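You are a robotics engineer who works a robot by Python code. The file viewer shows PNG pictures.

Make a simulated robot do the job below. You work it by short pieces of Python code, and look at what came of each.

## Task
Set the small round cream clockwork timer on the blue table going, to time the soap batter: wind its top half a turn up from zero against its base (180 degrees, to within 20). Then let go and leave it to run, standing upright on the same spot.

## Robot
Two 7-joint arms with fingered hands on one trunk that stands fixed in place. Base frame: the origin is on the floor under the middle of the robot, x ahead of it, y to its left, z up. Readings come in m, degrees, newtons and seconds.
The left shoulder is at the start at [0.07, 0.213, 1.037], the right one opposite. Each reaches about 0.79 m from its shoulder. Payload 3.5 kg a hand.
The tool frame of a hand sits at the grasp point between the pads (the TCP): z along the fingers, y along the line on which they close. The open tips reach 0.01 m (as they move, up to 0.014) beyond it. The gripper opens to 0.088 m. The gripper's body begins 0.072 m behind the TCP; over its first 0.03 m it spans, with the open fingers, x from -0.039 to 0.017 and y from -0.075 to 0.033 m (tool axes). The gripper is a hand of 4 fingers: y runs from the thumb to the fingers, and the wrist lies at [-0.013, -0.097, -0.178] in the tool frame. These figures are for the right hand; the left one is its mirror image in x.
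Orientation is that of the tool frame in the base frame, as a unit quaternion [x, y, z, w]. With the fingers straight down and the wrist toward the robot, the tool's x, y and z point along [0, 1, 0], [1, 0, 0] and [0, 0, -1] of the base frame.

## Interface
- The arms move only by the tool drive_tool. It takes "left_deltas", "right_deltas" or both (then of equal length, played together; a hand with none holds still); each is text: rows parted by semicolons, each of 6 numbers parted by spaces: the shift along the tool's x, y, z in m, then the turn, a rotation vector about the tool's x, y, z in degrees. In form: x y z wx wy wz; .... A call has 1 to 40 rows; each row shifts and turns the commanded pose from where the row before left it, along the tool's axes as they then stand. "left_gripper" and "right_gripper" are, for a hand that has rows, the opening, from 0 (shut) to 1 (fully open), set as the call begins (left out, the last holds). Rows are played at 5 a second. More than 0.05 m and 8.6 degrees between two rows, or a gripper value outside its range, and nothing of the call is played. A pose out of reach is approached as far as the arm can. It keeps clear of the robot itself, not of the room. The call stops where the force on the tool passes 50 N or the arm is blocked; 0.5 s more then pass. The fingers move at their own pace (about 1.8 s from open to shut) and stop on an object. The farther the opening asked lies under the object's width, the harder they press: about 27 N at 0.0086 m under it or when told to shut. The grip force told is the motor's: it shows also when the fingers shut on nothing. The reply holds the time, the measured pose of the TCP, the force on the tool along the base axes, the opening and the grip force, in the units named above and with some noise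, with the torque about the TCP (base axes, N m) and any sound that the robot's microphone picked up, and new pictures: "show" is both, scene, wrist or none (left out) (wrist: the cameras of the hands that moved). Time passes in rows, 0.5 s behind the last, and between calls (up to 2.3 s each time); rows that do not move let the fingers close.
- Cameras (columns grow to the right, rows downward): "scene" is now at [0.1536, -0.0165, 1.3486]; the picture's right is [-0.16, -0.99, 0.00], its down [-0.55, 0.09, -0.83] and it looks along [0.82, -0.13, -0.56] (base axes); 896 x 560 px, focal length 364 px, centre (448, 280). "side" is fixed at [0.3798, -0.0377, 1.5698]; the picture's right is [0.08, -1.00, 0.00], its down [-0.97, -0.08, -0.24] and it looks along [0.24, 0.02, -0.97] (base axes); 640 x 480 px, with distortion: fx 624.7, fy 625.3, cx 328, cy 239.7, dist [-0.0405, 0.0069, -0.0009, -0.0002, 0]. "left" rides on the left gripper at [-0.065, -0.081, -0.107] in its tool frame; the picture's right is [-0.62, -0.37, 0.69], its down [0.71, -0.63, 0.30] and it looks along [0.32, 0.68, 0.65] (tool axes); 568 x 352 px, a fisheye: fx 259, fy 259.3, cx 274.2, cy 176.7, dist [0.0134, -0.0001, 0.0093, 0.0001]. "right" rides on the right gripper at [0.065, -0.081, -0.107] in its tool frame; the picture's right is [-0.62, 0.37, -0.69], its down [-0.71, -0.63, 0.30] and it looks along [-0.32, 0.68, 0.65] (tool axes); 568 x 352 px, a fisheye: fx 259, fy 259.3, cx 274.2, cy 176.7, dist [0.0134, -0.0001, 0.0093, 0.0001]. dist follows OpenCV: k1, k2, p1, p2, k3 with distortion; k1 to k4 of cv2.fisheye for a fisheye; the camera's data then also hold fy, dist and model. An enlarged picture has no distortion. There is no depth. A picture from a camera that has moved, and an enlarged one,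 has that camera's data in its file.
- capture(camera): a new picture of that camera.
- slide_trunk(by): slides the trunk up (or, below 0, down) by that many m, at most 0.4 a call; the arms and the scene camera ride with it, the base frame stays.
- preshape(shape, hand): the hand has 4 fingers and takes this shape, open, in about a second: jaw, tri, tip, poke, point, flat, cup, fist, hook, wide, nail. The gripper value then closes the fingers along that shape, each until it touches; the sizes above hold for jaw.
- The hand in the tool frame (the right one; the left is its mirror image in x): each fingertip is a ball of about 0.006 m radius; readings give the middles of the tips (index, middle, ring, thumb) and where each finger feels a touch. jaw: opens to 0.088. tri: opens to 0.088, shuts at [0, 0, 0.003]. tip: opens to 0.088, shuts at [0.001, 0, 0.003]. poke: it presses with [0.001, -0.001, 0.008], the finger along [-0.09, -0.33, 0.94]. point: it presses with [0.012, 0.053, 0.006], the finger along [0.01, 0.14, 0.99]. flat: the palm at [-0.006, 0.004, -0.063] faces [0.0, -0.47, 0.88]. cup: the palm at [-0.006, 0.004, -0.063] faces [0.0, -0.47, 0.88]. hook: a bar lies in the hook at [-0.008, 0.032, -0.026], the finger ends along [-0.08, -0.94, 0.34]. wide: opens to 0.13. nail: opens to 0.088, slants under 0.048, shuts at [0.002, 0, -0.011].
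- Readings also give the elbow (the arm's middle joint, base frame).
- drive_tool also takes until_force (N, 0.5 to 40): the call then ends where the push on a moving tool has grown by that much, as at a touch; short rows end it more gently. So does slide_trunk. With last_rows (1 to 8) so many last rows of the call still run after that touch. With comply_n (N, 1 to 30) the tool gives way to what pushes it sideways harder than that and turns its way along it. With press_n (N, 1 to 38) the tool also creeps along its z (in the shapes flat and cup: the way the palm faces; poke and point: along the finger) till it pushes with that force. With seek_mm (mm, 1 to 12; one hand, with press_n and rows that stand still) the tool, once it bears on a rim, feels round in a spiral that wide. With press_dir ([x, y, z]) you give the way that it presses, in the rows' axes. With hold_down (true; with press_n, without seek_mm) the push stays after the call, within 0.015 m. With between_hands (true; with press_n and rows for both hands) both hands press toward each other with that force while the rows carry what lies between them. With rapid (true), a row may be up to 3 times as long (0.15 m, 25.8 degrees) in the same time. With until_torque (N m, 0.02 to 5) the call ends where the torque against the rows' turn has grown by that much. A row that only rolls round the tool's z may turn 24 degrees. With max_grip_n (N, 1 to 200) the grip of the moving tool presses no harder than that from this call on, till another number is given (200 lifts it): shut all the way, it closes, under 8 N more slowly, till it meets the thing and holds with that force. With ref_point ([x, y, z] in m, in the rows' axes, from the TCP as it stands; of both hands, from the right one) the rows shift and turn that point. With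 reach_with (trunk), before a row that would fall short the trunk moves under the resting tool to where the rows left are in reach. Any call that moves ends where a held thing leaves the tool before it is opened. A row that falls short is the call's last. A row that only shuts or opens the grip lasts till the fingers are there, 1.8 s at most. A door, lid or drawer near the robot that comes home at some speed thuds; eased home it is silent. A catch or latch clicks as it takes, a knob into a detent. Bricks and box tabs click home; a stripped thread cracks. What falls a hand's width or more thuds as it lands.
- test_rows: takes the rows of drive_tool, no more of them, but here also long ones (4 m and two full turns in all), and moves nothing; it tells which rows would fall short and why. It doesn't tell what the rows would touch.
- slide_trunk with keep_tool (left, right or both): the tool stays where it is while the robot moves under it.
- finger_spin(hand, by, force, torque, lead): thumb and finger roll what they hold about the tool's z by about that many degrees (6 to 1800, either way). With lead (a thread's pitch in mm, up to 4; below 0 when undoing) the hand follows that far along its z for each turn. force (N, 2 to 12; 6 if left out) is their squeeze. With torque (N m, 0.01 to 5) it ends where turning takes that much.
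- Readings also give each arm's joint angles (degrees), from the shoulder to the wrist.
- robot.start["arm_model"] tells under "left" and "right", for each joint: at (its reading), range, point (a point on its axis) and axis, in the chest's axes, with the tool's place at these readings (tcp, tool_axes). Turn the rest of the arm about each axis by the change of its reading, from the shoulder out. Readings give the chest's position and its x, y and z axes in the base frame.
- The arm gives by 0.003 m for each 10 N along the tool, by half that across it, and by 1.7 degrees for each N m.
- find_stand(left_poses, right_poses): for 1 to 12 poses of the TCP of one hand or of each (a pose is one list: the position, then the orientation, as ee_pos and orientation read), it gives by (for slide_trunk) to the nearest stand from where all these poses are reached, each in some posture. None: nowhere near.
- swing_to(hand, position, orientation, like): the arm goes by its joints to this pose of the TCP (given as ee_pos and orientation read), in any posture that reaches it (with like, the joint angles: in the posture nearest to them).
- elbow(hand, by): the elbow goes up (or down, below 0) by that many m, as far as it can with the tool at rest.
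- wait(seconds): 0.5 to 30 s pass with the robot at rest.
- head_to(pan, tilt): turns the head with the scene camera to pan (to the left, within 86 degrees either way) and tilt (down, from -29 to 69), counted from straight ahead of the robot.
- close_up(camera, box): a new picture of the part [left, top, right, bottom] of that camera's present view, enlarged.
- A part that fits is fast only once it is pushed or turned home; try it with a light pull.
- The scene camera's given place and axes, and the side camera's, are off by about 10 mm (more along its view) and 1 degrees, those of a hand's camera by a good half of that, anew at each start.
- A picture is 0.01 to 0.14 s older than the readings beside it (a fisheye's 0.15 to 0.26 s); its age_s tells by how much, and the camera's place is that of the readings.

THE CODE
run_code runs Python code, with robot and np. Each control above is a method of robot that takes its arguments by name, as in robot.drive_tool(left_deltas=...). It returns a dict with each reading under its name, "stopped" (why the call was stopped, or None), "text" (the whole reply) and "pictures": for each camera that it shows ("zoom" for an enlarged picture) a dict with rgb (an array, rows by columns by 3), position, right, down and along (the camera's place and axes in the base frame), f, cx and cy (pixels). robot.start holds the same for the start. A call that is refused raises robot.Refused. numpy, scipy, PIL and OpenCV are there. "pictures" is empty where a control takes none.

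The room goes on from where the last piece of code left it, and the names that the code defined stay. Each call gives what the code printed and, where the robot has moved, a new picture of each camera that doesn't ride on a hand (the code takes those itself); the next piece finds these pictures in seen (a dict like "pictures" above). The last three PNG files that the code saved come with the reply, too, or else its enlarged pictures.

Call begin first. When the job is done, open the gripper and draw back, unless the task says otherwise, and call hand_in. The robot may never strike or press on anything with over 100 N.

Request:
begin()

```text
The code runs in /workdir/runs/start0.
clock: 0.0
left_ee_pos: [0.5305, 0.1888, 0.9255]
left_orientation: [0.707, 0.707, -0.001, -0.001]
left_force: [0.2, 0.8, 0.5]
left_torque: [0.01, 0.06, 0.0]
left_finger_gap: 0.0875
left_finger_force: 0.1
left_shape: jaw
left_fingertips: [[-0.0049, 0.0489, 0.0022], [0.0092, 0.0502, 0.0037], [0.0228, 0.0491, 0.0001], [-0.0001, -0.0502, 0.0011]]
left_joint angles: [157.9, -1.2, 1.6, 114.8, 0.8, -6.0, 1.8]
left_elbow: [0.2046, 0.2078, 1.2971]
right_ee_pos: [0.5184, -0.2185, 0.9888]
right_orientation: [0.707, 0.707, 0.0, -0.001]
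right_force: [-0.1, -0.3, 0.2]
right_torque: [-0.01, 0.01, 0.02]
right_finger_gap: 0.0876
right_finger_force: 0.0
right_shape: jaw
right_fingertips: [[0.005, 0.0486, 0.0012], [-0.0087, 0.0505, 0.0029], [-0.0229, 0.05, 0.0007], [0.0002, -0.0509, 0.0016]]
right_joint angles: [166.0, 15.0, 11.6, 112.9, 19.1, -15.9, -9.7]
right_elbow: [0.1671, -0.2849, 1.3067]
trunk travel left (down, up): [-0.6, 0.24]
chest position: [0.0021, -0.0003, 1.0363]
chest axes: [[1.0, -0.0002, -0.0028], [0.0002, 1.0, 0.0003], [0.0028, -0.0003, 1.0]]
head pan, tilt: [-9.1, 33.9]
at 0 s; pictures: scene, side
```

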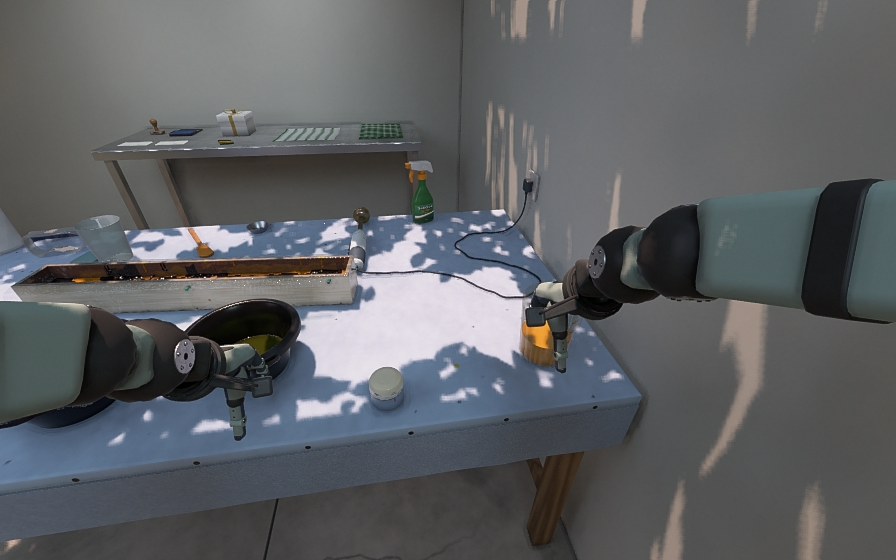

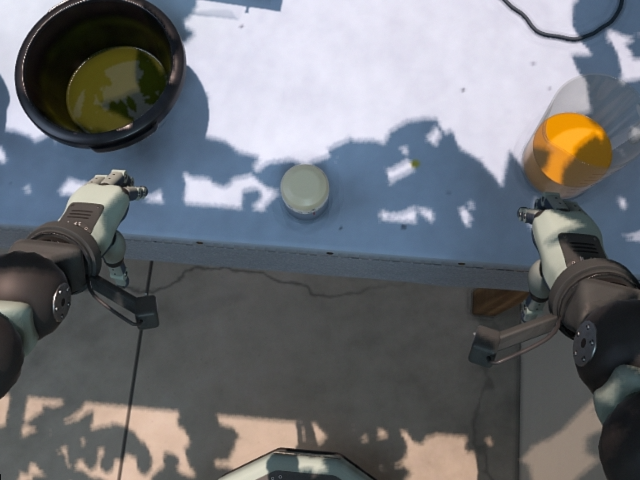

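```python
r1=robot.close_up(camera="scene", box=[351,355,421,420])
r2=robot.close_up(camera="side", box=[265,150,345,230])
from PIL import Image
Image.fromarray(r1['pictures']['zoom']['rgb']).save('a.png')
Image.fromarray(r2['pictures']['zoom']['rgb']).save('b.png')
for r in (r1,r2):
    print({k:v for k,v in r['pictures']['zoom'].items() if k!='rgb'}, r['pictures']['zoom']['rgb'].shape)
print(robot.start.keys())
print(robot.start['arm_model'])
print(r1['text'])
```

```text
{'position': array([ 0.1536, -0.0165,  1.3486]), 'right': array([-1.590e-01, -9.873e-01,  2.000e-04]), 'down': array([-0.5531,  0.0889, -0.8284]), 'along': array([ 0.8178, -0.1318, -0.5602]), 'f': 3131.4, 'cx': 982.2, 'cy': -646.2, 'age_s': 0.096} (560, 896, 3)
{'position': array([ 0.3798, -0.0377,  1.5698]), 'right': array([ 0.0781, -0.9969,  0.    ]), 'down': array([-0.9669, -0.0758, -0.2436]), 'along': array([ 0.2429,  0.019 , -0.9699]), 'f': 3746.6, 'cx': 457.9, 'cy': 537.9, 'age_s': 0.092} (480, 640, 3)
dict_keys(['stopped', 'text', 'clock', 'left_ee_pos', 'left_orientation', 'left_force', 'left_torque', 'left_finger_gap', 'left_finger_force', 'left_shape', 'left_fingertips', 'left_joint angles', 'left_elbow', 'right_ee_pos', 'right_orientation', 'right_force', 'right_torque', 'right_finger_gap', 'right_finger_force', 'right_shape', 'right_fingertips', 'right_joint angles', 'right_elbow', 'trunk travel left (down, up)', 'chest position', 'chest axes', 'head pan, tilt', 'pictures', 'arm_model'])
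{'left': {'at': [157.93, -1.2, 1.61, 114.82, 0.76, -6.0, 1.76], 'range': [[-66.0, 170.0], [-23.0, 147.0], [-147.0, 147.0], [2.0, 144.0], [-84.0, 84.0], [-115.0, 115.0], [-172.0, 172.0]], 'point': [[0.0671, 0.1457, 0.0003], [0.0671, 0.2132, 0.0003], [0.1002, 0.2114, 0.0824], [0.2041, 0.2063, 0.2632], [0.3769, 0.2016, 0.1216], [0.4264, 0.2014, 0.0689], [0.4597, 0.2014, 0.0251]], 'axis': [[0.0, -1.0, 0.0003], [-0.9277, 0.0001, 0.3732], [-0.3731, 0.0207, -0.9275], [0.0339, 0.9994, 0.0086], [0.7279, -0.0306, 0.685], [-0.0247, -0.9995, -0.0183], [-0.6053, 0.0004, 0.796]], 'slides': [False, False, False, False, False, False, False], 'tcp': [0.5241, 0.1887, -0.1085], 'tool_axes': [[0.0003, 1.0, -0.0003], [1.0, -0.0003, 0.0044], [0.0044, -0.0003, -1.0]]}, 'right': {'at': [165.98, 14.97, 11.55, 112.88, 19.13, -15.94, -9.74], 'range': [[-66.0, 170.0], [-23.0, 147.0], [-147.0, 147.0], [2.0, 144.0], [-84.0, 84.0], [-115.0, 115.0], [-172.0, 172.0]], 'point': [[0.0671, -0.1451, 0.0004], [0.0671, -0.2126, 0.0004], [0.0876, -0.2354, 0.0834], [0.1633, -0.2832, 0.2719], [0.3571, -0.2261, 0.1763], [0.4148, -0.2295, 0.1328], [0.4481, -0.2296, 0.089]], 'axis': [[0.0, -1.0, 0.0003], [0.9709, -0.0001, -0.2397], [0.2315, -0.2581, 0.938], [-0.1338, 0.9466, 0.2934], [-0.588, 0.1625, -0.7924], [-0.135, -0.9856, -0.102], [0.6054, -0.0005, -0.7959]], 'slides': [False, False, False, False, False, False, False], 'tcp': [0.5125, -0.217, -0.0446], 'tool_axes': [[0.0004, 1.0, -0.0004], [1.0, -0.0004, 0.0045], [0.0045, -0.0004, -1.0]]}}
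8.61 times; it has an f, cx and cy of its own
at 0 s; pictures: a.png, b.png
```

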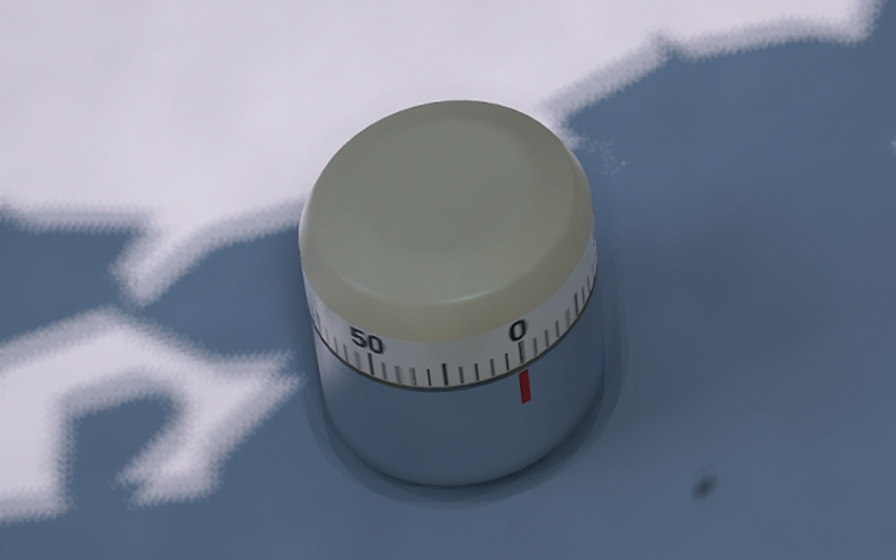

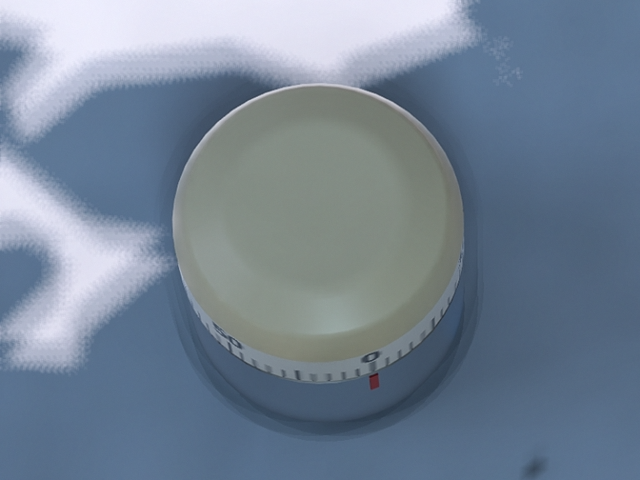

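```python
def ray(p,u,v):
    d=p['along']+p['right']*(u-p['cx'])/p['f']+p['down']*(v-p['cy'])/p['f']
    return np.array(p['position']),d/np.linalg.norm(d)
def tri(*rays):
    A=np.zeros((3,3));b=np.zeros(3)
    for o,d in rays:
        M=np.eye(3)-np.outer(d,d);A+=M;b+=M@o
    x=np.linalg.solve(A,b)
    return x,[np.linalg.norm(np.cross(x-o,d)) for o,d in rays]
def proj(p,x):
    d=np.array(x)-p['position']
    return np.array([p['cx']+p['f']*d@p['right']/(d@p['along']),p['cy']+p['f']*d@p['down']/(d@p['along'])])
z1=r1['pictures']['zoom'];z2=r2['pictures']['zoom']
print('mark top',tri(ray(z1,523,372),ray(z2,373,376)))
print('mark bot',tri(ray(z1,526,402),ray(z2,375,389)))
print('0',tri(ray(z1,518,330),ray(z2,370,357)))
print('50',tri(ray(z1,367,341),ray(z2,228,337)))
print('spot',tri(ray(z1,704,487),ray(z2,535,466)))
print('top',tri(ray(z1,447,195),ray(z2,318,205)))
print(290/3746*0.8, 298/3131*0.68)
```

```text
mark top (array([0.61632055, 0.00631204, 0.76787027]), [np.float64(0.0065022962731660335), np.float64(0.006502296273166038)])
mark bot (array([0.6164021 , 0.00629584, 0.75734884]), [np.float64(0.006700397138680314), np.float64(0.0067003971386802984)])
0 (array([0.61641041, 0.00645717, 0.78209716]), [np.float64(0.006292800981207023), np.float64(0.00629280098120702)])
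50 (array([0.6181339 , 0.03859354, 0.78286766]), [np.float64(0.0069944466791983465), np.float64(0.0069944466791983136)])
spot (array([ 0.60951704, -0.03142724,  0.72767003]), [np.float64(0.0063283181762876185), np.float64(0.006328318176287615)])
top (array([0.64619025, 0.02015099, 0.79468285]), [np.float64(0.006374178795841121), np.float64(0.006374178795841097)])
0.06193272824345969 0.06472053656978602
at 0 s; pictures: none, as the robot has not moved
```

```python
from scipy.spatial.transform import Rotation as R, Slerp
import cv2
S=dict(robot.start)
def upd(r):
    for k,v in r.items():
        if k not in('pictures',): S[k]=v
    return r
def pose(h): return np.array(S[h+'_ee_pos']),R.from_quat(S[h+'_orientation'])
DOWN=R.from_matrix(np.array([[0,1,0],[1,0,0],[0,0,-1]]).T)
def rows_between(p0,R0,p1,R1,step=0.03,ang=7,n=None):
    p0=np.array(p0,float);p1=np.array(p1,float)
    rv=(R0.inv()*R1).as_rotvec()
    if n is None: n=max(1,int(np.ceil(max(np.linalg.norm(p1-p0)/step,np.degrees(np.linalg.norm(rv))/ang))))
    out=[];Rc=R0
    for i in range(n):
        d=Rc.inv().apply((p1-p0)/n)
        out.append(list(d)+list(np.degrees(rv/n)))
        Rc=Rc*R.from_rotvec(rv/n)
    return out
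def txt(rows): return '; '.join(' '.join('%.5f'%x for x in r) for r in rows)
def brief(r,hs=('left','right')):
    print('t',r.get('clock'),'stopped',r.get('stopped'))
    for h in hs:
        if h+'_ee_pos' in r:
            print(h,r[h+'_ee_pos'],r[h+'_orientation'],'F',r[h+'_force'],'T',r[h+'_torque'],'gap',r[h+'_finger_gap'],'gf',r[h+'_finger_force'],'q',r.get(h+'_joint angles'))
def move(h,p1,R1=None,step=0.03,ang=7,grip=None,**kw):
    p0,R0=pose(h)
    if R1 is None:R1=R0
    rows=rows_between(p0,R0,p1,R1,step,ang)
    a={h+'_deltas':txt(rows)}
    if grip is not None:a[h+'_gripper']=grip
    r=upd(robot.drive_tool(**a,**kw));brief(r,(h,));return r
def save(r,cam,name): Image.fromarray(r['pictures'][cam]['rgb']).save(name)
r=move('right',[0.60,0.0,0.93],DOWN,show='wrist')
print(r['text'])
save(r,'right','a.png')
pr1=r['pictures']['right']
print({k:v for k,v in pr1.items() if k!='rgb'})
```

```text
t 2.9 stopped None
right [0.6013, 0.0022, 0.9304] [0.707, 0.707, 0.0, -0.001] F [-0.1, -0.7, -0.1] T [0.04, 0.0, 0.0] gap 0.0876 gf 0.0 q [140.7, -14.3, 27.5, 80.7, 25.3, -21.6, 10.6]
clock: 2.9
left_ee_pos: [0.5286, 0.1889, 0.9246]
left_orientation: [0.707, 0.707, -0.001, -0.001]
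left_force: [-0.2, 0.3, 0.2]
left_torque: [0.0, -0.02, 0.0]
left_finger_gap: 0.0875
left_finger_force: 0.1
left_shape: jaw
left_fingertips: [[-0.0049, 0.0489, 0.0022], [0.0092, 0.0502, 0.0037], [0.0228, 0.0491, 0.0001], [-0.0001, -0.0502, 0.0011]]
left_joint angles: [158.0, -1.2, 1.6, 114.9, 0.8, -6.0, 1.8]
left_elbow: [0.2054, 0.2054, 1.2973]
right_ee_pos: [0.6013, 0.0022, 0.9304]
right_orientation: [0.707, 0.707, 0.0, -0.001]
right_force: [-0.1, -0.7, -0.1]
right_torque: [0.04, 0.0, 0.0]
right_finger_gap: 0.0876
right_finger_force: 0.0
right_shape: jaw
right_fingertips: [[0.005, 0.0486, 0.0012], [-0.0087, 0.0505, 0.0029], [-0.0229, 0.05, 0.0007], [0.0002, -0.0509, 0.0016]]
right_joint angles: [140.7, -14.3, 27.5, 80.7, 25.3, -21.6, 10.6]
right_elbow: [0.2687, -0.1269, 1.2411]
right joints allow a turn about the tool's z of: [0.0, -100.0]
trunk travel left (down, up): [-0.6, 0.24]
chest position: [0.0042, 0.0007, 1.0362]
chest axes: [[1.0, 0.0, -0.0032], [0.0, 1.0, -0.0007], [0.0032, 0.0007, 1.0]]
head pan, tilt: [-9.1, 33.9]
{'position': array([0.5201, 0.0691, 1.0377]), 'right': array([ 0.3691, -0.6199,  0.6925]), 'down': array([-0.6315, -0.714 , -0.3026]), 'along': array([ 0.682 , -0.3255, -0.6549]), 'f': 259.0, 'cx': 274.2, 'cy': 176.7, 'fy': 259.3, 'dist': array([ 0.0134, -0.0001,  0.0093,  0.0001]), 'model': 'fisheye', 'age_s': 0.227}
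at 3 s; pictures: scene, side, a.png
```

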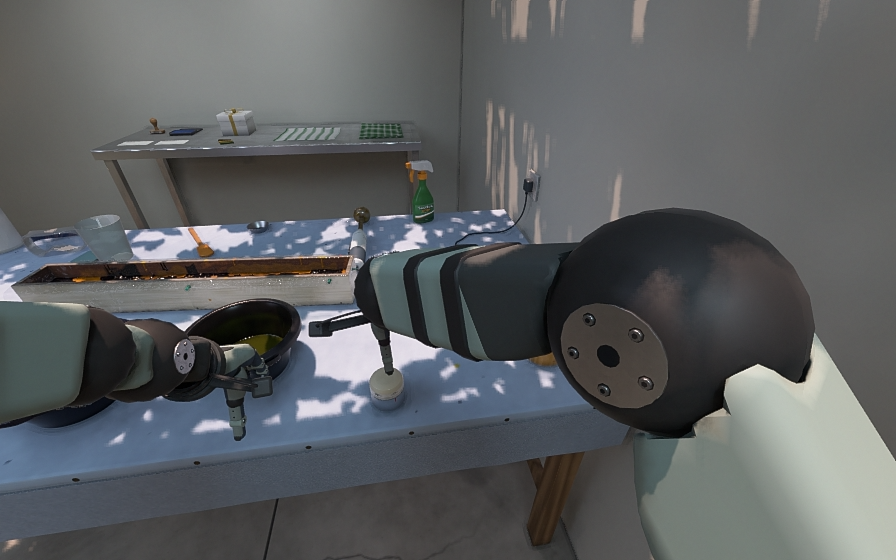

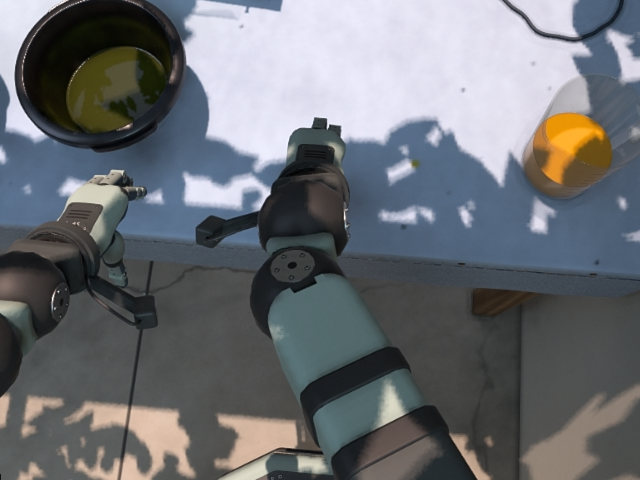

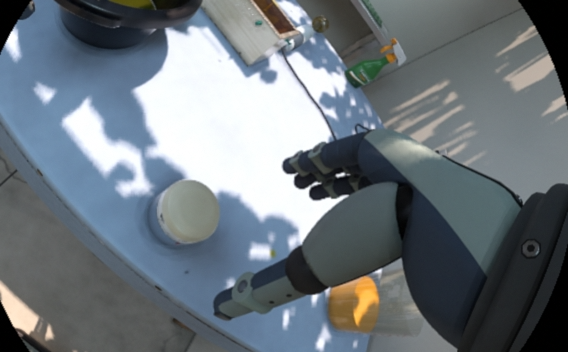

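```python
def fproj(p,x):
    d=np.array(x)-p['position'];c=np.array([d@p['right'],d@p['down'],d@p['along']])
    rr=np.hypot(c[0],c[1]);th=np.arctan2(rr,c[2]);k=p['dist']
    td=th*(1+k[0]*th**2+k[1]*th**4+k[2]*th**6+k[3]*th**8)
    return np.array([p['cx']+p['f']*td*c[0]/rr,p['cy']+p['fy']*td*c[1]/rr])
def zoom_at(cam,x,half,name=None):
    p=robot.capture(camera=cam)['pictures'][cam]
    u,v=fproj(p,x) if p.get('model')=='fisheye' else proj(p,x)
    H,W=p['rgb'].shape[:2]
    hw=half*W/H
    box=[int(max(0,u-hw)),int(max(0,v-half)),int(min(W,u+hw)),int(min(H,v+half))]
    z=robot.close_up(camera=cam,box=box)['pictures']['zoom']
    if name: Image.fromarray(z['rgb']).save(name)
    return z
C0=np.array([0.646,0.02,0.77])
V=[]
V.append(zoom_at('right',C0,55,'a.png'))
move('right',[0.56,-0.04,0.87],DOWN)
V.append(zoom_at('right',C0,60,'b.png'))
move('right',[0.60,-0.04,0.89],R.from_euler('z',60,degrees=True)*DOWN)
V.append(zoom_at('right',C0,60,'c.png'))
for z in V: print({k:v for k,v in z.items() if k!='rgb'},z['rgb'].shape)
```

```text
t 4.0 stopped None
right [0.5593, -0.0432, 0.8699] [0.707, 0.707, 0.001, -0.001] F [0.1, -0.4, 0.0] T [-0.01, 0.01, 0.0] gap 0.0876 gf 0.1 q [141.5, -9.0, 26.6, 100.1, 23.6, -5.0, 13.5]
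t 6.4 stopped None
right [0.5994, -0.0385, 0.8886] [0.258, 0.966, -0.004, 0.005] F [-0.3, 0.0, -0.4] T [-0.01, -0.02, 0.02] gap 0.0876 gf 0.0 q [129.8, 3.5, 17.5, 76.9, -15.5, -30.6, -44.1]
{'position': array([0.5201, 0.0691, 1.0377]), 'right': array([ 0.3691, -0.6199,  0.6925]), 'down': array([-0.6315, -0.714 , -0.3026]), 'along': array([ 0.682 , -0.3255, -0.6549]), 'f': 654.7, 'cx': 588.5, 'cy': 179.6, 'age_s': 0.227} (568, 568, 3)
{'position': array([0.4778, 0.023 , 0.9769]), 'right': array([ 0.3687, -0.6215,  0.6912]), 'down': array([-0.6306, -0.7136, -0.3053]), 'along': array([ 0.683 , -0.3233, -0.655 ]), 'f': 615.0, 'cx': 523.5, 'cy': 406.3, 'age_s': 0.222} (568, 568, 3)
{'position': array([ 0.5006, -0.0739,  0.9967]), 'right': array([0.7164, 0.0181, 0.6975]), 'down': array([ 0.3094, -0.9042, -0.2943]), 'along': array([ 0.6254,  0.4265, -0.6534]), 'f': 670.6, 'cx': 435.4, 'cy': 209.3, 'age_s': 0.225} (568, 568, 3)
at 6 s; pictures: scene, side, a.png, b.png, c.png
```

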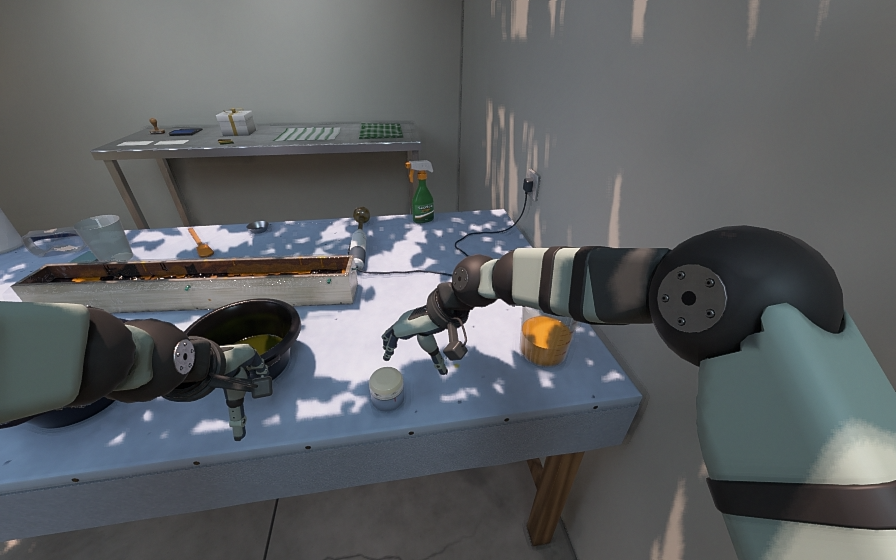

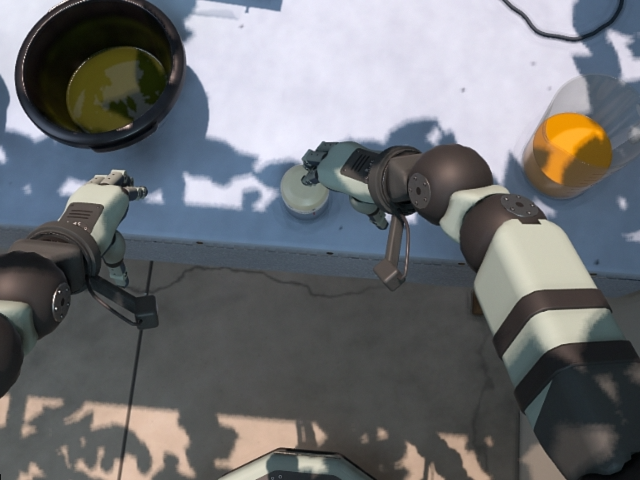

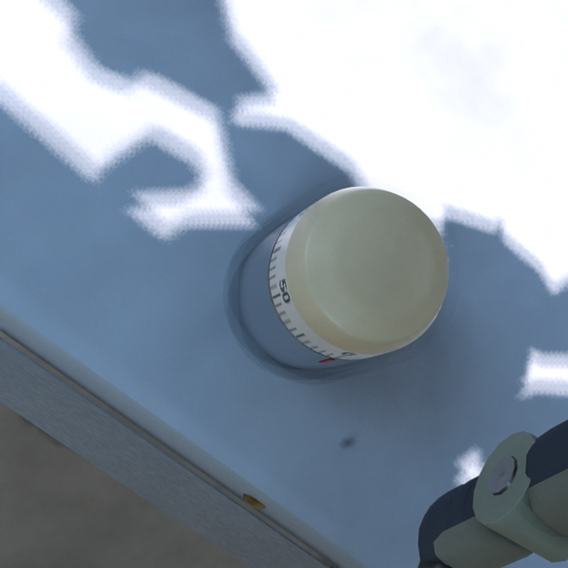

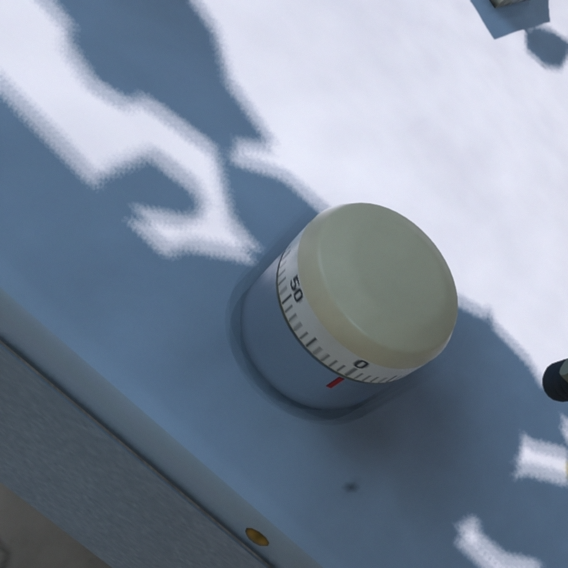

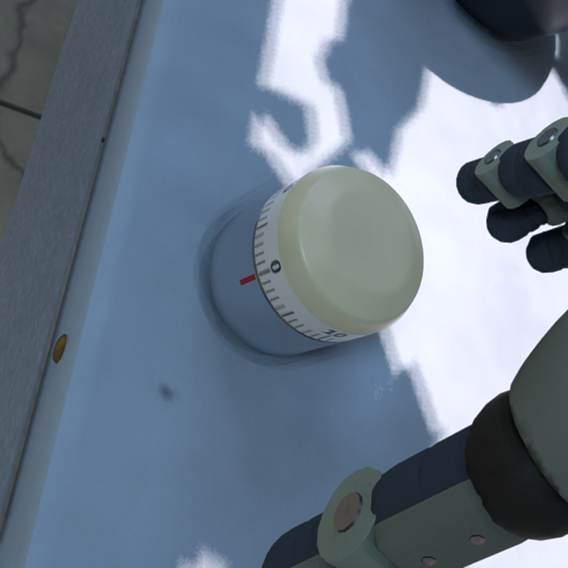

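```python
print('spot',tri(ray(V[0],347,442),ray(V[1],350,487),ray(V[2],166,392)))
print('mark',tri(ray(V[0],327,360),ray(V[1],335,382),ray(V[2],247,280)))
print('0',tri(ray(V[0],348,354),ray(V[1],361,364),ray(V[2],276,266)))
print('50',tri(ray(V[0],284,291),ray(V[1],296,289)))
print('nail',tri(ray(V[0],254,502),ray(V[1],257,537),ray(V[2],60,348)))
print('top',tri(ray(V[0],375,265),ray(V[1],387,283),ray(V[2],359,243)))
ims=[]
for z,(a,b) in zip(V,[(220,170),(220,180),(190,140)]):
    ims.append(cv2.resize(z['rgb'][b:b+250,a:a+250],None,fx=3,fy=3,interpolation=cv2.INTER_CUBIC))
for i,n in enumerate('abc'): Image.fromarray(ims[i]).save(n+'.png')
```

```text
spot (array([ 0.59821051, -0.03423786,  0.7616449 ]), [np.float64(0.0008486759761545501), np.float64(0.0012545399563900323), np.float64(0.00044906575734639747)])
mark (array([0.60719947, 0.00160841, 0.79140991]), [np.float64(0.0009302970452704871), np.float64(0.0013434232660734032), np.float64(0.0005227232795203794)])
0 (array([0.60680122, 0.00193018, 0.81004796]), [np.float64(0.0009684646069425553), np.float64(0.0014823437620352208), np.float64(0.0005850949472413112)])
50 (array([0.61184339, 0.03236625, 0.80477962]), [np.float64(0.0008955888021326912), np.float64(0.000895588802132606)])
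nail (array([ 0.56581729, -0.0223215 ,  0.74671602]), [np.float64(0.0008232528805179154), np.float64(0.0011083903134933727), np.float64(0.00031428415329280777)])
top (array([0.63443159, 0.01599954, 0.8171778 ]), [np.float64(0.0013276636502034863), np.float64(0.002214045355524647), np.float64(0.0009908317517592915)])
at 6 s; pictures: a.png, b.png, c.png
```

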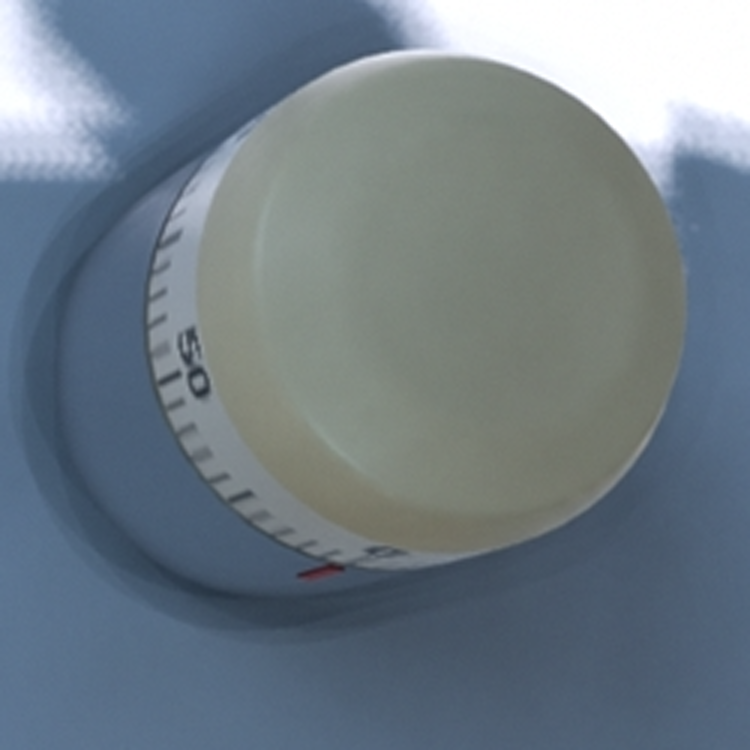

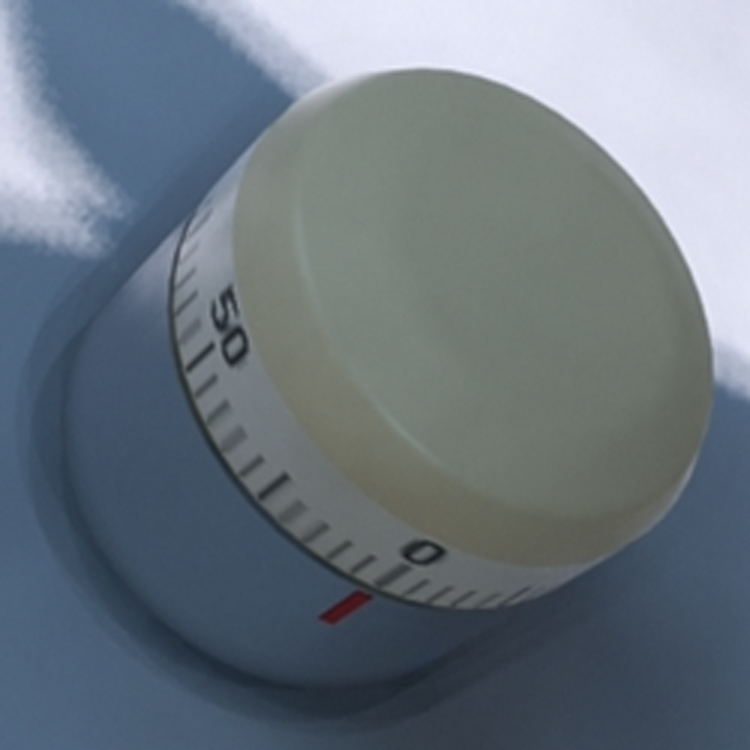

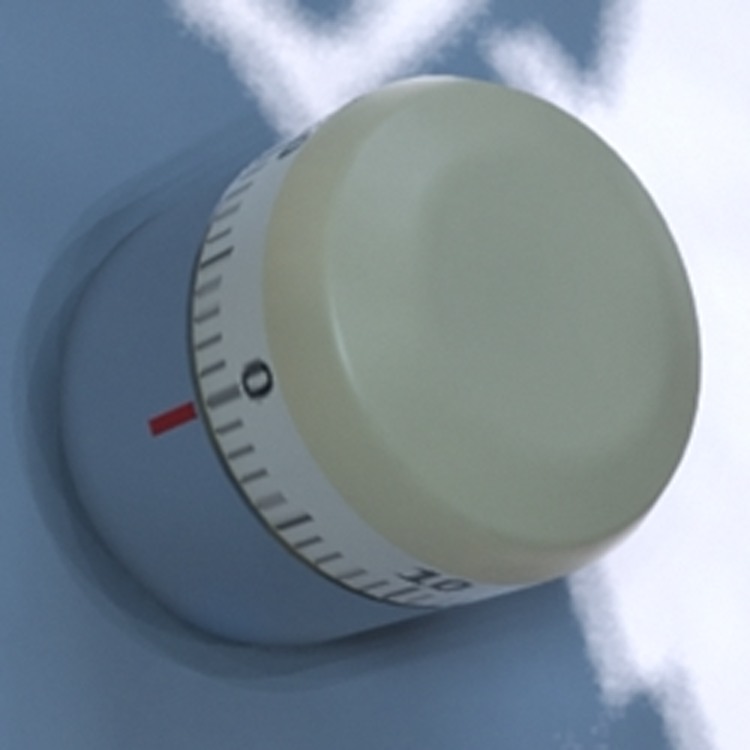

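```python
R60=R.from_euler('z',60,degrees=True)*DOWN
move('right',[0.63,-0.09,0.87],R60,grip=0.0)
move('right',[0.63,-0.09,0.80],R60)
r=upd(robot.drive_tool(right_deltas=txt([[0,0,0.002,0,0,0]]*38),until_force=2.5));brief(r,('right',))
print(r['right_fingertips'])
r=upd(robot.wait(seconds=0.5));brief(r,('right',))
move('right',[0.63,-0.09,0.88],R60)
```

```text
t 8.1 stopped None
right [0.6284, -0.0875, 0.872] [0.257, 0.966, -0.001, -0.001] F [0.7, 0.1, -1.0] T [-0.01, 0.02, 0.02] gap 0.0447 gf 0.1 q [123.0, 8.1, 15.1, 67.3, -18.7, -36.5, -47.5]
t 9.3 stopped None
right [0.6323, -0.0915, 0.7984] [0.262, 0.965, 0.004, -0.002] F [0.2, -1.1, -0.9] T [0.01, 0.02, 0.01] gap 0.0101 gf 0.0 q [114.1, 7.9, 13.9, 65.3, -20.0, -30.2, -50.4]
t 13.4 stopped stopped in row 18 (right hand): the force on the tool changed by as much as was asked; the commanded pose now lies on the row's line, as far along as the tool got
right [0.6318, -0.0907, 0.7685] [0.262, 0.965, 0.004, -0.002] F [0.0, -0.5, -0.3] T [0.04, 0.02, 0.03] gap 0.0001 gf 27.2 q [109.9, 7.4, 13.7, 63.3, -20.4, -28.3, -51.3]
[[0.0043, -0.0036, 0.0006], [-0.0089, -0.0006, 0.002], [-0.023, 0.0036, 0.0002], [-0.0012, 0.0086, -0.0028]]
t 13.9 stopped None
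right [0.6318, -0.0907, 0.7687] [0.263, 0.965, 0.004, -0.002] F [-0.4, 0.2, 0.1] T [0.01, 0.0, 0.01] gap 0.0001 gf 26.9 q [109.9, 7.4, 13.8, 63.3, -20.4, -28.3, -51.3]
t 15.4 stopped None
right [0.6297, -0.0895, 0.8778] [0.258, 0.966, -0.001, -0.003] F [0.5, 0.3, 0.0] T [0.04, -0.06, -0.02] gap 0.0001 gf 27.8 q [123.6, 7.9, 14.4, 66.7, -19.8, -37.5, -46.3]
at 15 s; pictures: scene, side
```

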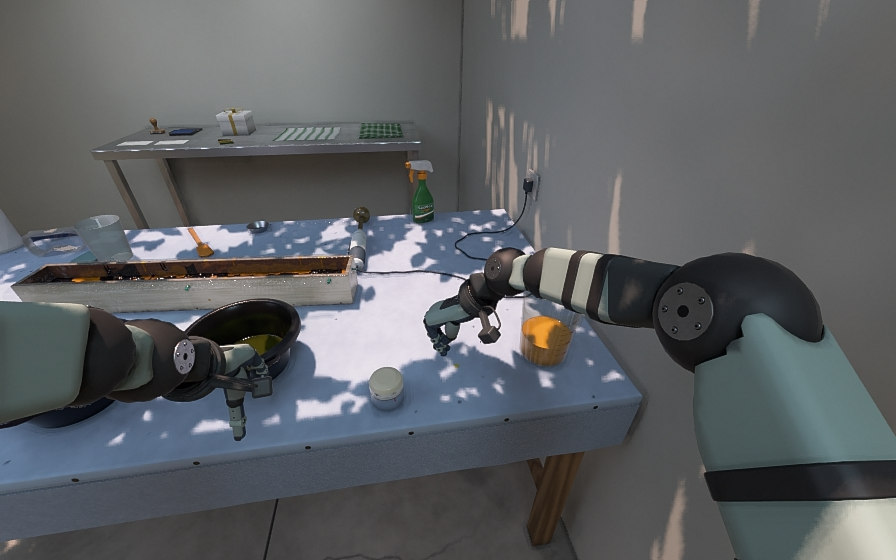

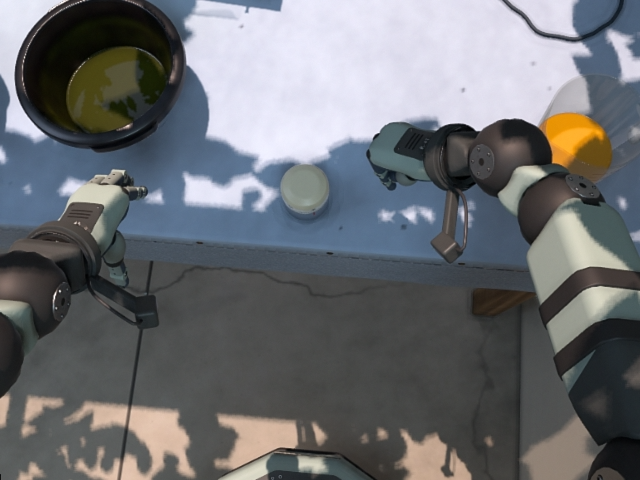

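```python
from scipy.optimize import least_squares
offs=[(220,170),(220,180),(190,140)]
seam=[[(197,168),(165,222),(150,275),(148,330),(160,390),(195,460),(240,512),(290,548),(345,567)],
[(190,220),(172,275),(170,330),(185,385),(215,445),(260,505),(320,560),(380,592),(440,607),(490,608)],
[(225,195),(200,255),(190,320),(197,400),(222,465),(260,525),(310,570),(370,598),(420,606)]]
topo=[[(440,50),(560,90),(650,180),(686,300),(660,420)],[(420,68),(540,110),(650,210),(712,370)],[(440,75),(560,110),(660,220),(700,360)]]
pts={'spot':[(347,442),(350,487),(166,392)],'mark':[(220+321/3,170+572/3),(220+345/3,180+608/3),(190+173/3,140+418/3)],'zero':[(220+383/3,170+552/3),(220+424/3,180+553/3),(190+257/3,140+380/3)],'nail':[(254,502),(257,537),(60,348)]}
def corr(p,e):
    M=np.array([p['right'],p['down'],p['along']]).T
    M2=M@R.from_rotvec(e[:3]).as_matrix()
    q=dict(p);q['right'],q['down'],q['along']=M2.T;q['position']=p['position']+M@e[3:6];return q
def hit(p,u,v,z):
    o,d=ray(p,u,v);return o+d*(z-o[2])/d[2]
def res(x):
    cx,cy,rr,zs,zt,rt=x[:6];e=x[6:12];out=[]
    W=[corr(p,e) for p in V]
    for p,o,s,t in zip(W,offs,seam,topo):
        for u,v in s:
            h=hit(p,o[0]+u/3,o[1]+v/3,zs);out.append((np.hypot(h[0]-cx,h[1]-cy)-rr)/0.0005)
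        for u,v in t:
            h=hit(p,o[0]+u/3,o[1]+v/3,zt);out.append((np.hypot(h[0]-cx,h[1]-cy)-rt)/0.0007)
    for k,l in pts.items():
        X,er=tri(*[ray(p,*uv) for p,uv in zip(W,l)]);out+=list(np.array(er)/0.0005)
        if k=='spot':out.append((X[2]-0.760)/0.001)
        if k in('mark','zero'):out.append((np.hypot(X[0]-cx,X[1]-cy)-rr)/0.0005)
    out+=list(e[:3]/0.008)+list(e[3:]/0.004)+[(rt-rr+0.003)/0.002]
    return np.array(out)
s=least_squares(res,[0.635,0.016,0.031,0.797,0.82,0.028,0,0,0,0,0,0],x_scale=0.001)
print(s.x.round(4),s.cost);ER=s.x[6:]
W=[corr(p,ER) for p in V]
for k,l in pts.items(): print(k,tri(*[ray(p,*uv) for p,uv in zip(W,l)]))
```

```text
[ 6.346e-01  1.700e-02  3.190e-02  7.969e-01  8.179e-01  3.030e-02
  7.500e-03  1.500e-03 -1.510e-02 -7.000e-04  1.000e-04 -5.700e-03] 12.103326972809523
spot (array([ 0.59786366, -0.03479133,  0.75978585]), [np.float64(0.00017279478862697474), np.float64(9.615841712691623e-05), np.float64(0.00016035953369484347)])
mark (array([0.60601694, 0.00228658, 0.79072985]), [np.float64(0.0001250151932305363), np.float64(0.00021217679048650498), np.float64(0.00010607047836798344)])
zero (array([0.60607997, 0.00267227, 0.80881404]), [np.float64(0.0003243833891976216), np.float64(0.0003287944085144107), np.float64(2.729621450159137e-05)])
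nail (array([ 0.56455235, -0.02319376,  0.74434301]), [np.float64(0.0001799813603643029), np.float64(0.00014176935375332208), np.float64(7.61469676919313e-05)])
at 15 s; pictures: none, as the robot has not moved
```

```python
C=np.array([0.6346,0.017])
for sh in ('tip','tri'):
    r=upd(robot.preshape(shape=sh,hand='left'));print(sh,r['left_fingertips'],r['left_finger_gap'])
    z=robot.capture(camera='left')['pictures']['left'];Image.fromarray(cv2.resize(z['rgb'],None,fx=1.6,fy=1.6)).save(sh+'.png')
def Lori(head,pitch,roll=0):
    h,p=np.radians([head,pitch])
    z=np.array([np.cos(h)*np.cos(p),np.sin(h)*np.cos(p),-np.sin(p)])
    y=np.array([-np.sin(h),np.cos(h),0]);x=np.cross(y,z)
    return R.from_matrix(np.array([x,y,z]).T)*R.from_euler('z',roll,degrees=True)
def Rori(yaw): return R.from_euler('z',yaw,degrees=True)*DOWN
for head in (-60,-75,-90):
    for pitch in (20,30):
        try:
            r=robot.find_stand(left_poses=[[C[0],C[1],0.784]+list(Lori(head,pitch).as_quat())])
            print(head,pitch,r['text'])
        except Exception as e: print(e)
for yaw in (0,30,90,100,120,135):
    r=robot.find_stand(right_poses=[[C[0],C[1],0.812]+list(Rori(yaw).as_quat())]);print(yaw,r['text'])
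sp=robot.start['pictures']
print('bowl',tri(ray(sp['scene'],300,318),ray(sp['side'],186,62)))
```

```text
tip [[0.0001, 0.0486, 0.0021], [0.0065, -0.0035, -0.0374], [0.0207, -0.0063, -0.0423], [-0.0001, -0.0502, 0.0011]] 0.0855
tri [[-0.0064, 0.049, 0.0022], [0.0074, 0.0453, 0.0046], [0.0206, -0.0059, -0.0462], [-0.0001, -0.0502, 0.0011]] 0.0846
-60 20 by: 0.0
-60 30 by: 0.0
-75 20 by: 0.0
-75 30 by: 0.0
-90 20 by: -0.2
-90 30 by: -0.1
0 by: 0.0
30 by: 0.0
90 by: None
100 by: None
120 by: None
135 by: None
bowl (array([0.77108666, 0.18220655, 0.86382123]), [np.float64(0.010264063819008466), np.float64(0.010264063819008419)])
at 18 s; pictures: scene, side, tip.png, tri.png
```

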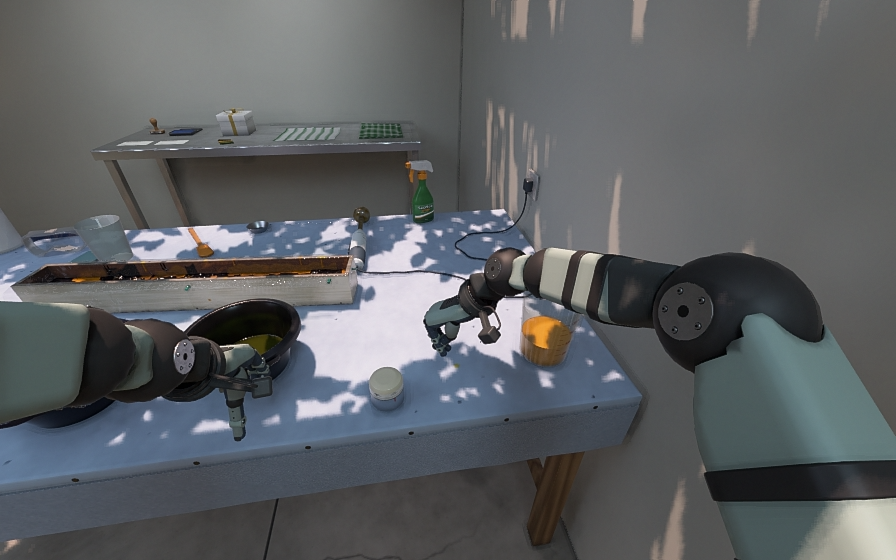

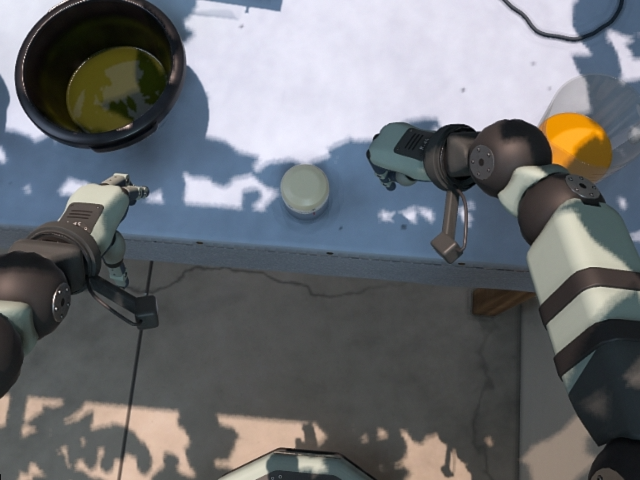

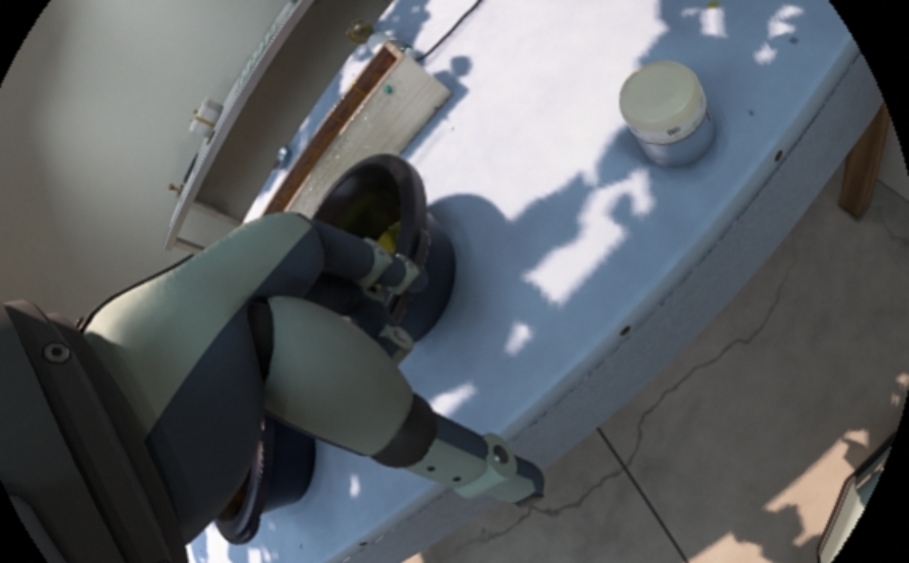

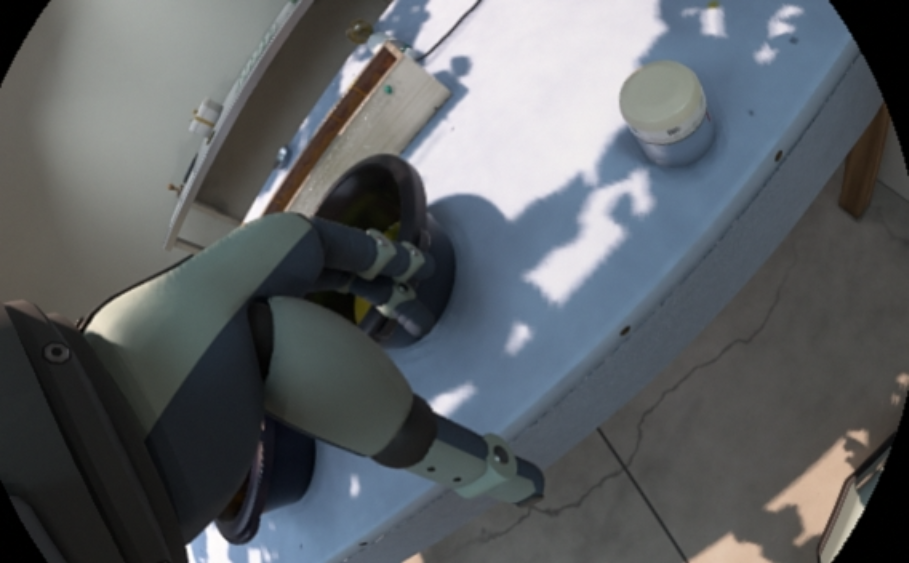

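```python
def P(p,Rr): return list(map(float,p))+list(map(float,Rr.as_quat()))
for yaw in (-20,60,65,70,75,80,85):
    r=robot.find_stand(right_poses=[P([C[0],C[1],0.814],Rori(yaw)),P([C[0],C[1],0.85],Rori(yaw))]);print(yaw,r['text'])
for head in (-75,-80,-85,-90,-100):
    r=robot.find_stand(left_poses=[P([C[0],C[1],0.781],Lori(head,25))]);print(head,r['text'])
sd=sp['side']
print('timer in side',proj(sd,[C[0],C[1],0.824]))
for zz in (0.84,0.87):
    print(zz,[hit(sd,u,v,zz).round(3) for u,v in [(186,62),(100,150),(15,75),(150,135),(170,110)]])
print('edge',[hit(sd,u,v,0.76).round(3) for u,v in [(150,232),(330,247),(520,263)]])
```

```text
-20 by: 0.0
60 by: 0.0
65 by: 0.0
70 by: 0.0
75 by: None
80 by: None
85 by: None
-75 by: 0.0
-80 by: -0.1
-85 by: -0.1
-90 by: -0.1
-100 by: -0.2
timer in side [300.48606163 185.01026205]
0.84 [array([0.785, 0.179, 0.84 ]), array([0.656, 0.27 , 0.84 ]), array([0.749, 0.396, 0.84 ]), array([0.68, 0.21, 0.84]), array([0.716, 0.19 , 0.84 ])]
0.87 [array([0.768, 0.17 , 0.87 ]), array([0.644, 0.257, 0.87 ]), array([0.734, 0.378, 0.87 ]), array([0.668, 0.2  , 0.87 ]), array([0.702, 0.181, 0.87 ])]
edge [array([0.575, 0.217, 0.76 ]), array([ 0.573, -0.025,  0.76 ]), array([ 0.571, -0.278,  0.76 ])]
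at 18 s; pictures: scene, side
```

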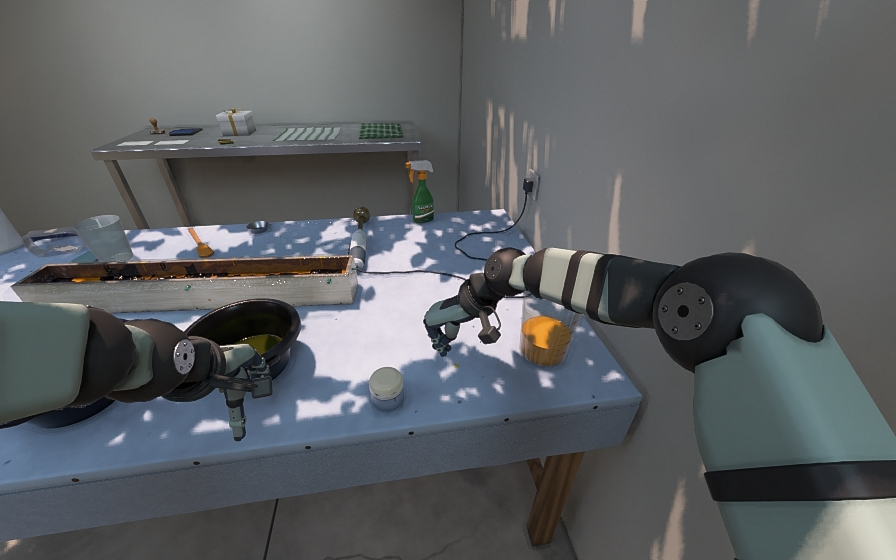

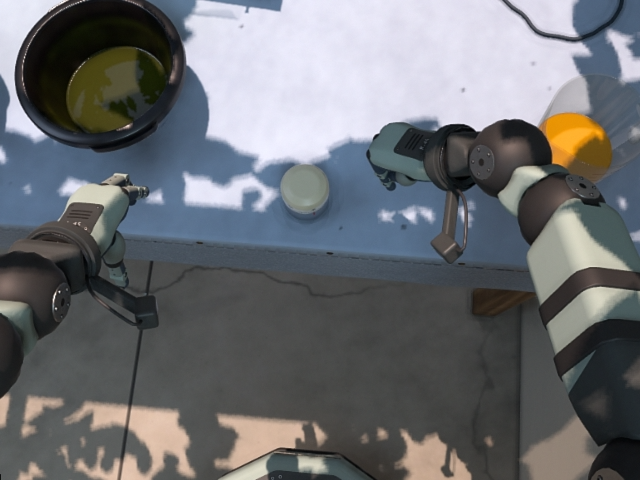

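```python
r=upd(robot.slide_trunk(by=-0.1,keep_tool='both'));brief(r)
HEAD=-82;PIT=25
RL=Lori(HEAD,PIT)
hd=np.array([np.cos(np.radians(HEAD)),np.sin(np.radians(HEAD)),0])
GL=np.array([C[0],C[1],0.781])
def test(h,wps):
    p0,R0=pose(h);rows=[]
    for p1,R1 in wps:
        rows+=rows_between(p0,R0,p1,R1,0.045,8.4);p0,R0=np.array(p1),R1
    r=robot.test_rows(**{h+'_deltas':txt(rows)});print(len(rows),r['text'])
test('left',[([0.56,0.12,0.90],RL),(GL-0.06*hd+[0,0,0.05],RL),(GL-0.06*hd,RL),(GL,RL)])
for yaw in (25,65,70,75):
    r=robot.find_stand(right_poses=[P([C[0],C[1],0.814],Rori(yaw)),P([C[0],C[1],0.85],Rori(yaw))]);print(yaw,r['text'])
```

```text
t 19.6 stopped None
left [0.5298, 0.188, 0.9266] [0.707, 0.707, -0.001, -0.001] F [0.6, -0.5, -0.6] T [-0.02, 0.06, -0.01] gap 0.0861 gf 0.0 q [168.4, -0.8, 1.7, 107.2, 0.8, -24.0, 1.4]
right [0.6286, -0.0888, 0.8802] [0.257, 0.966, -0.001, -0.001] F [0.0, 0.0, -0.3] T [0.0, 0.03, 0.0] gap 0.0001 gf 26.7 q [131.0, 8.8, 18.0, 61.0, -18.2, -50.0, -41.7]
15 every row is in reach
left fingertips at the last pose, as now bent (base frame): [[0.683, 0.02, 0.786], [0.682, 0.025, 0.773], [0.62, 0.067, 0.781], [0.583, 0.01, 0.78]]
25 by: 0.1
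65 by: 0.1
70 by: 0.1
75 by: None
at 20 s; pictures: scene, side
```

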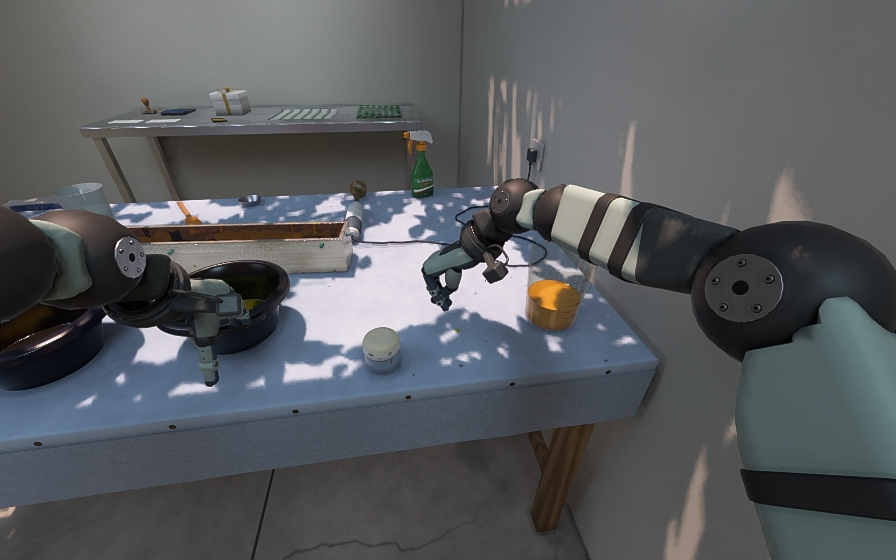

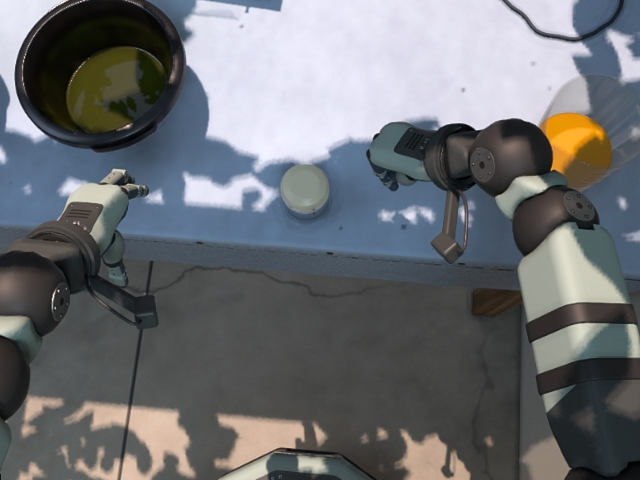

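```python
GR=np.array([C[0],C[1],0.814])
for y0 in (60,65,70):
    test('right',[(GR+[0,0,0.05],Rori(y0)),(GR,Rori(y0)),(GR,Rori(25))])
```

```text
10 every row is in reach
right fingertips at the last pose, as now bent (base frame): [[0.627, 0.016, 0.813], [0.632, 0.006, 0.814], [0.647, -0.004, 0.813], [0.649, 0.021, 0.819]]
10 every row is in reach
right fingertips at the last pose, as now bent (base frame): [[0.627, 0.016, 0.813], [0.632, 0.005, 0.814], [0.647, -0.004, 0.813], [0.649, 0.021, 0.819]]
11 every row is in reach
right fingertips at the last pose, as now bent (base frame): [[0.627, 0.016, 0.813], [0.632, 0.006, 0.814], [0.647, -0.004, 0.812], [0.649, 0.021, 0.819]]
at 20 s; pictures: scene, side
```

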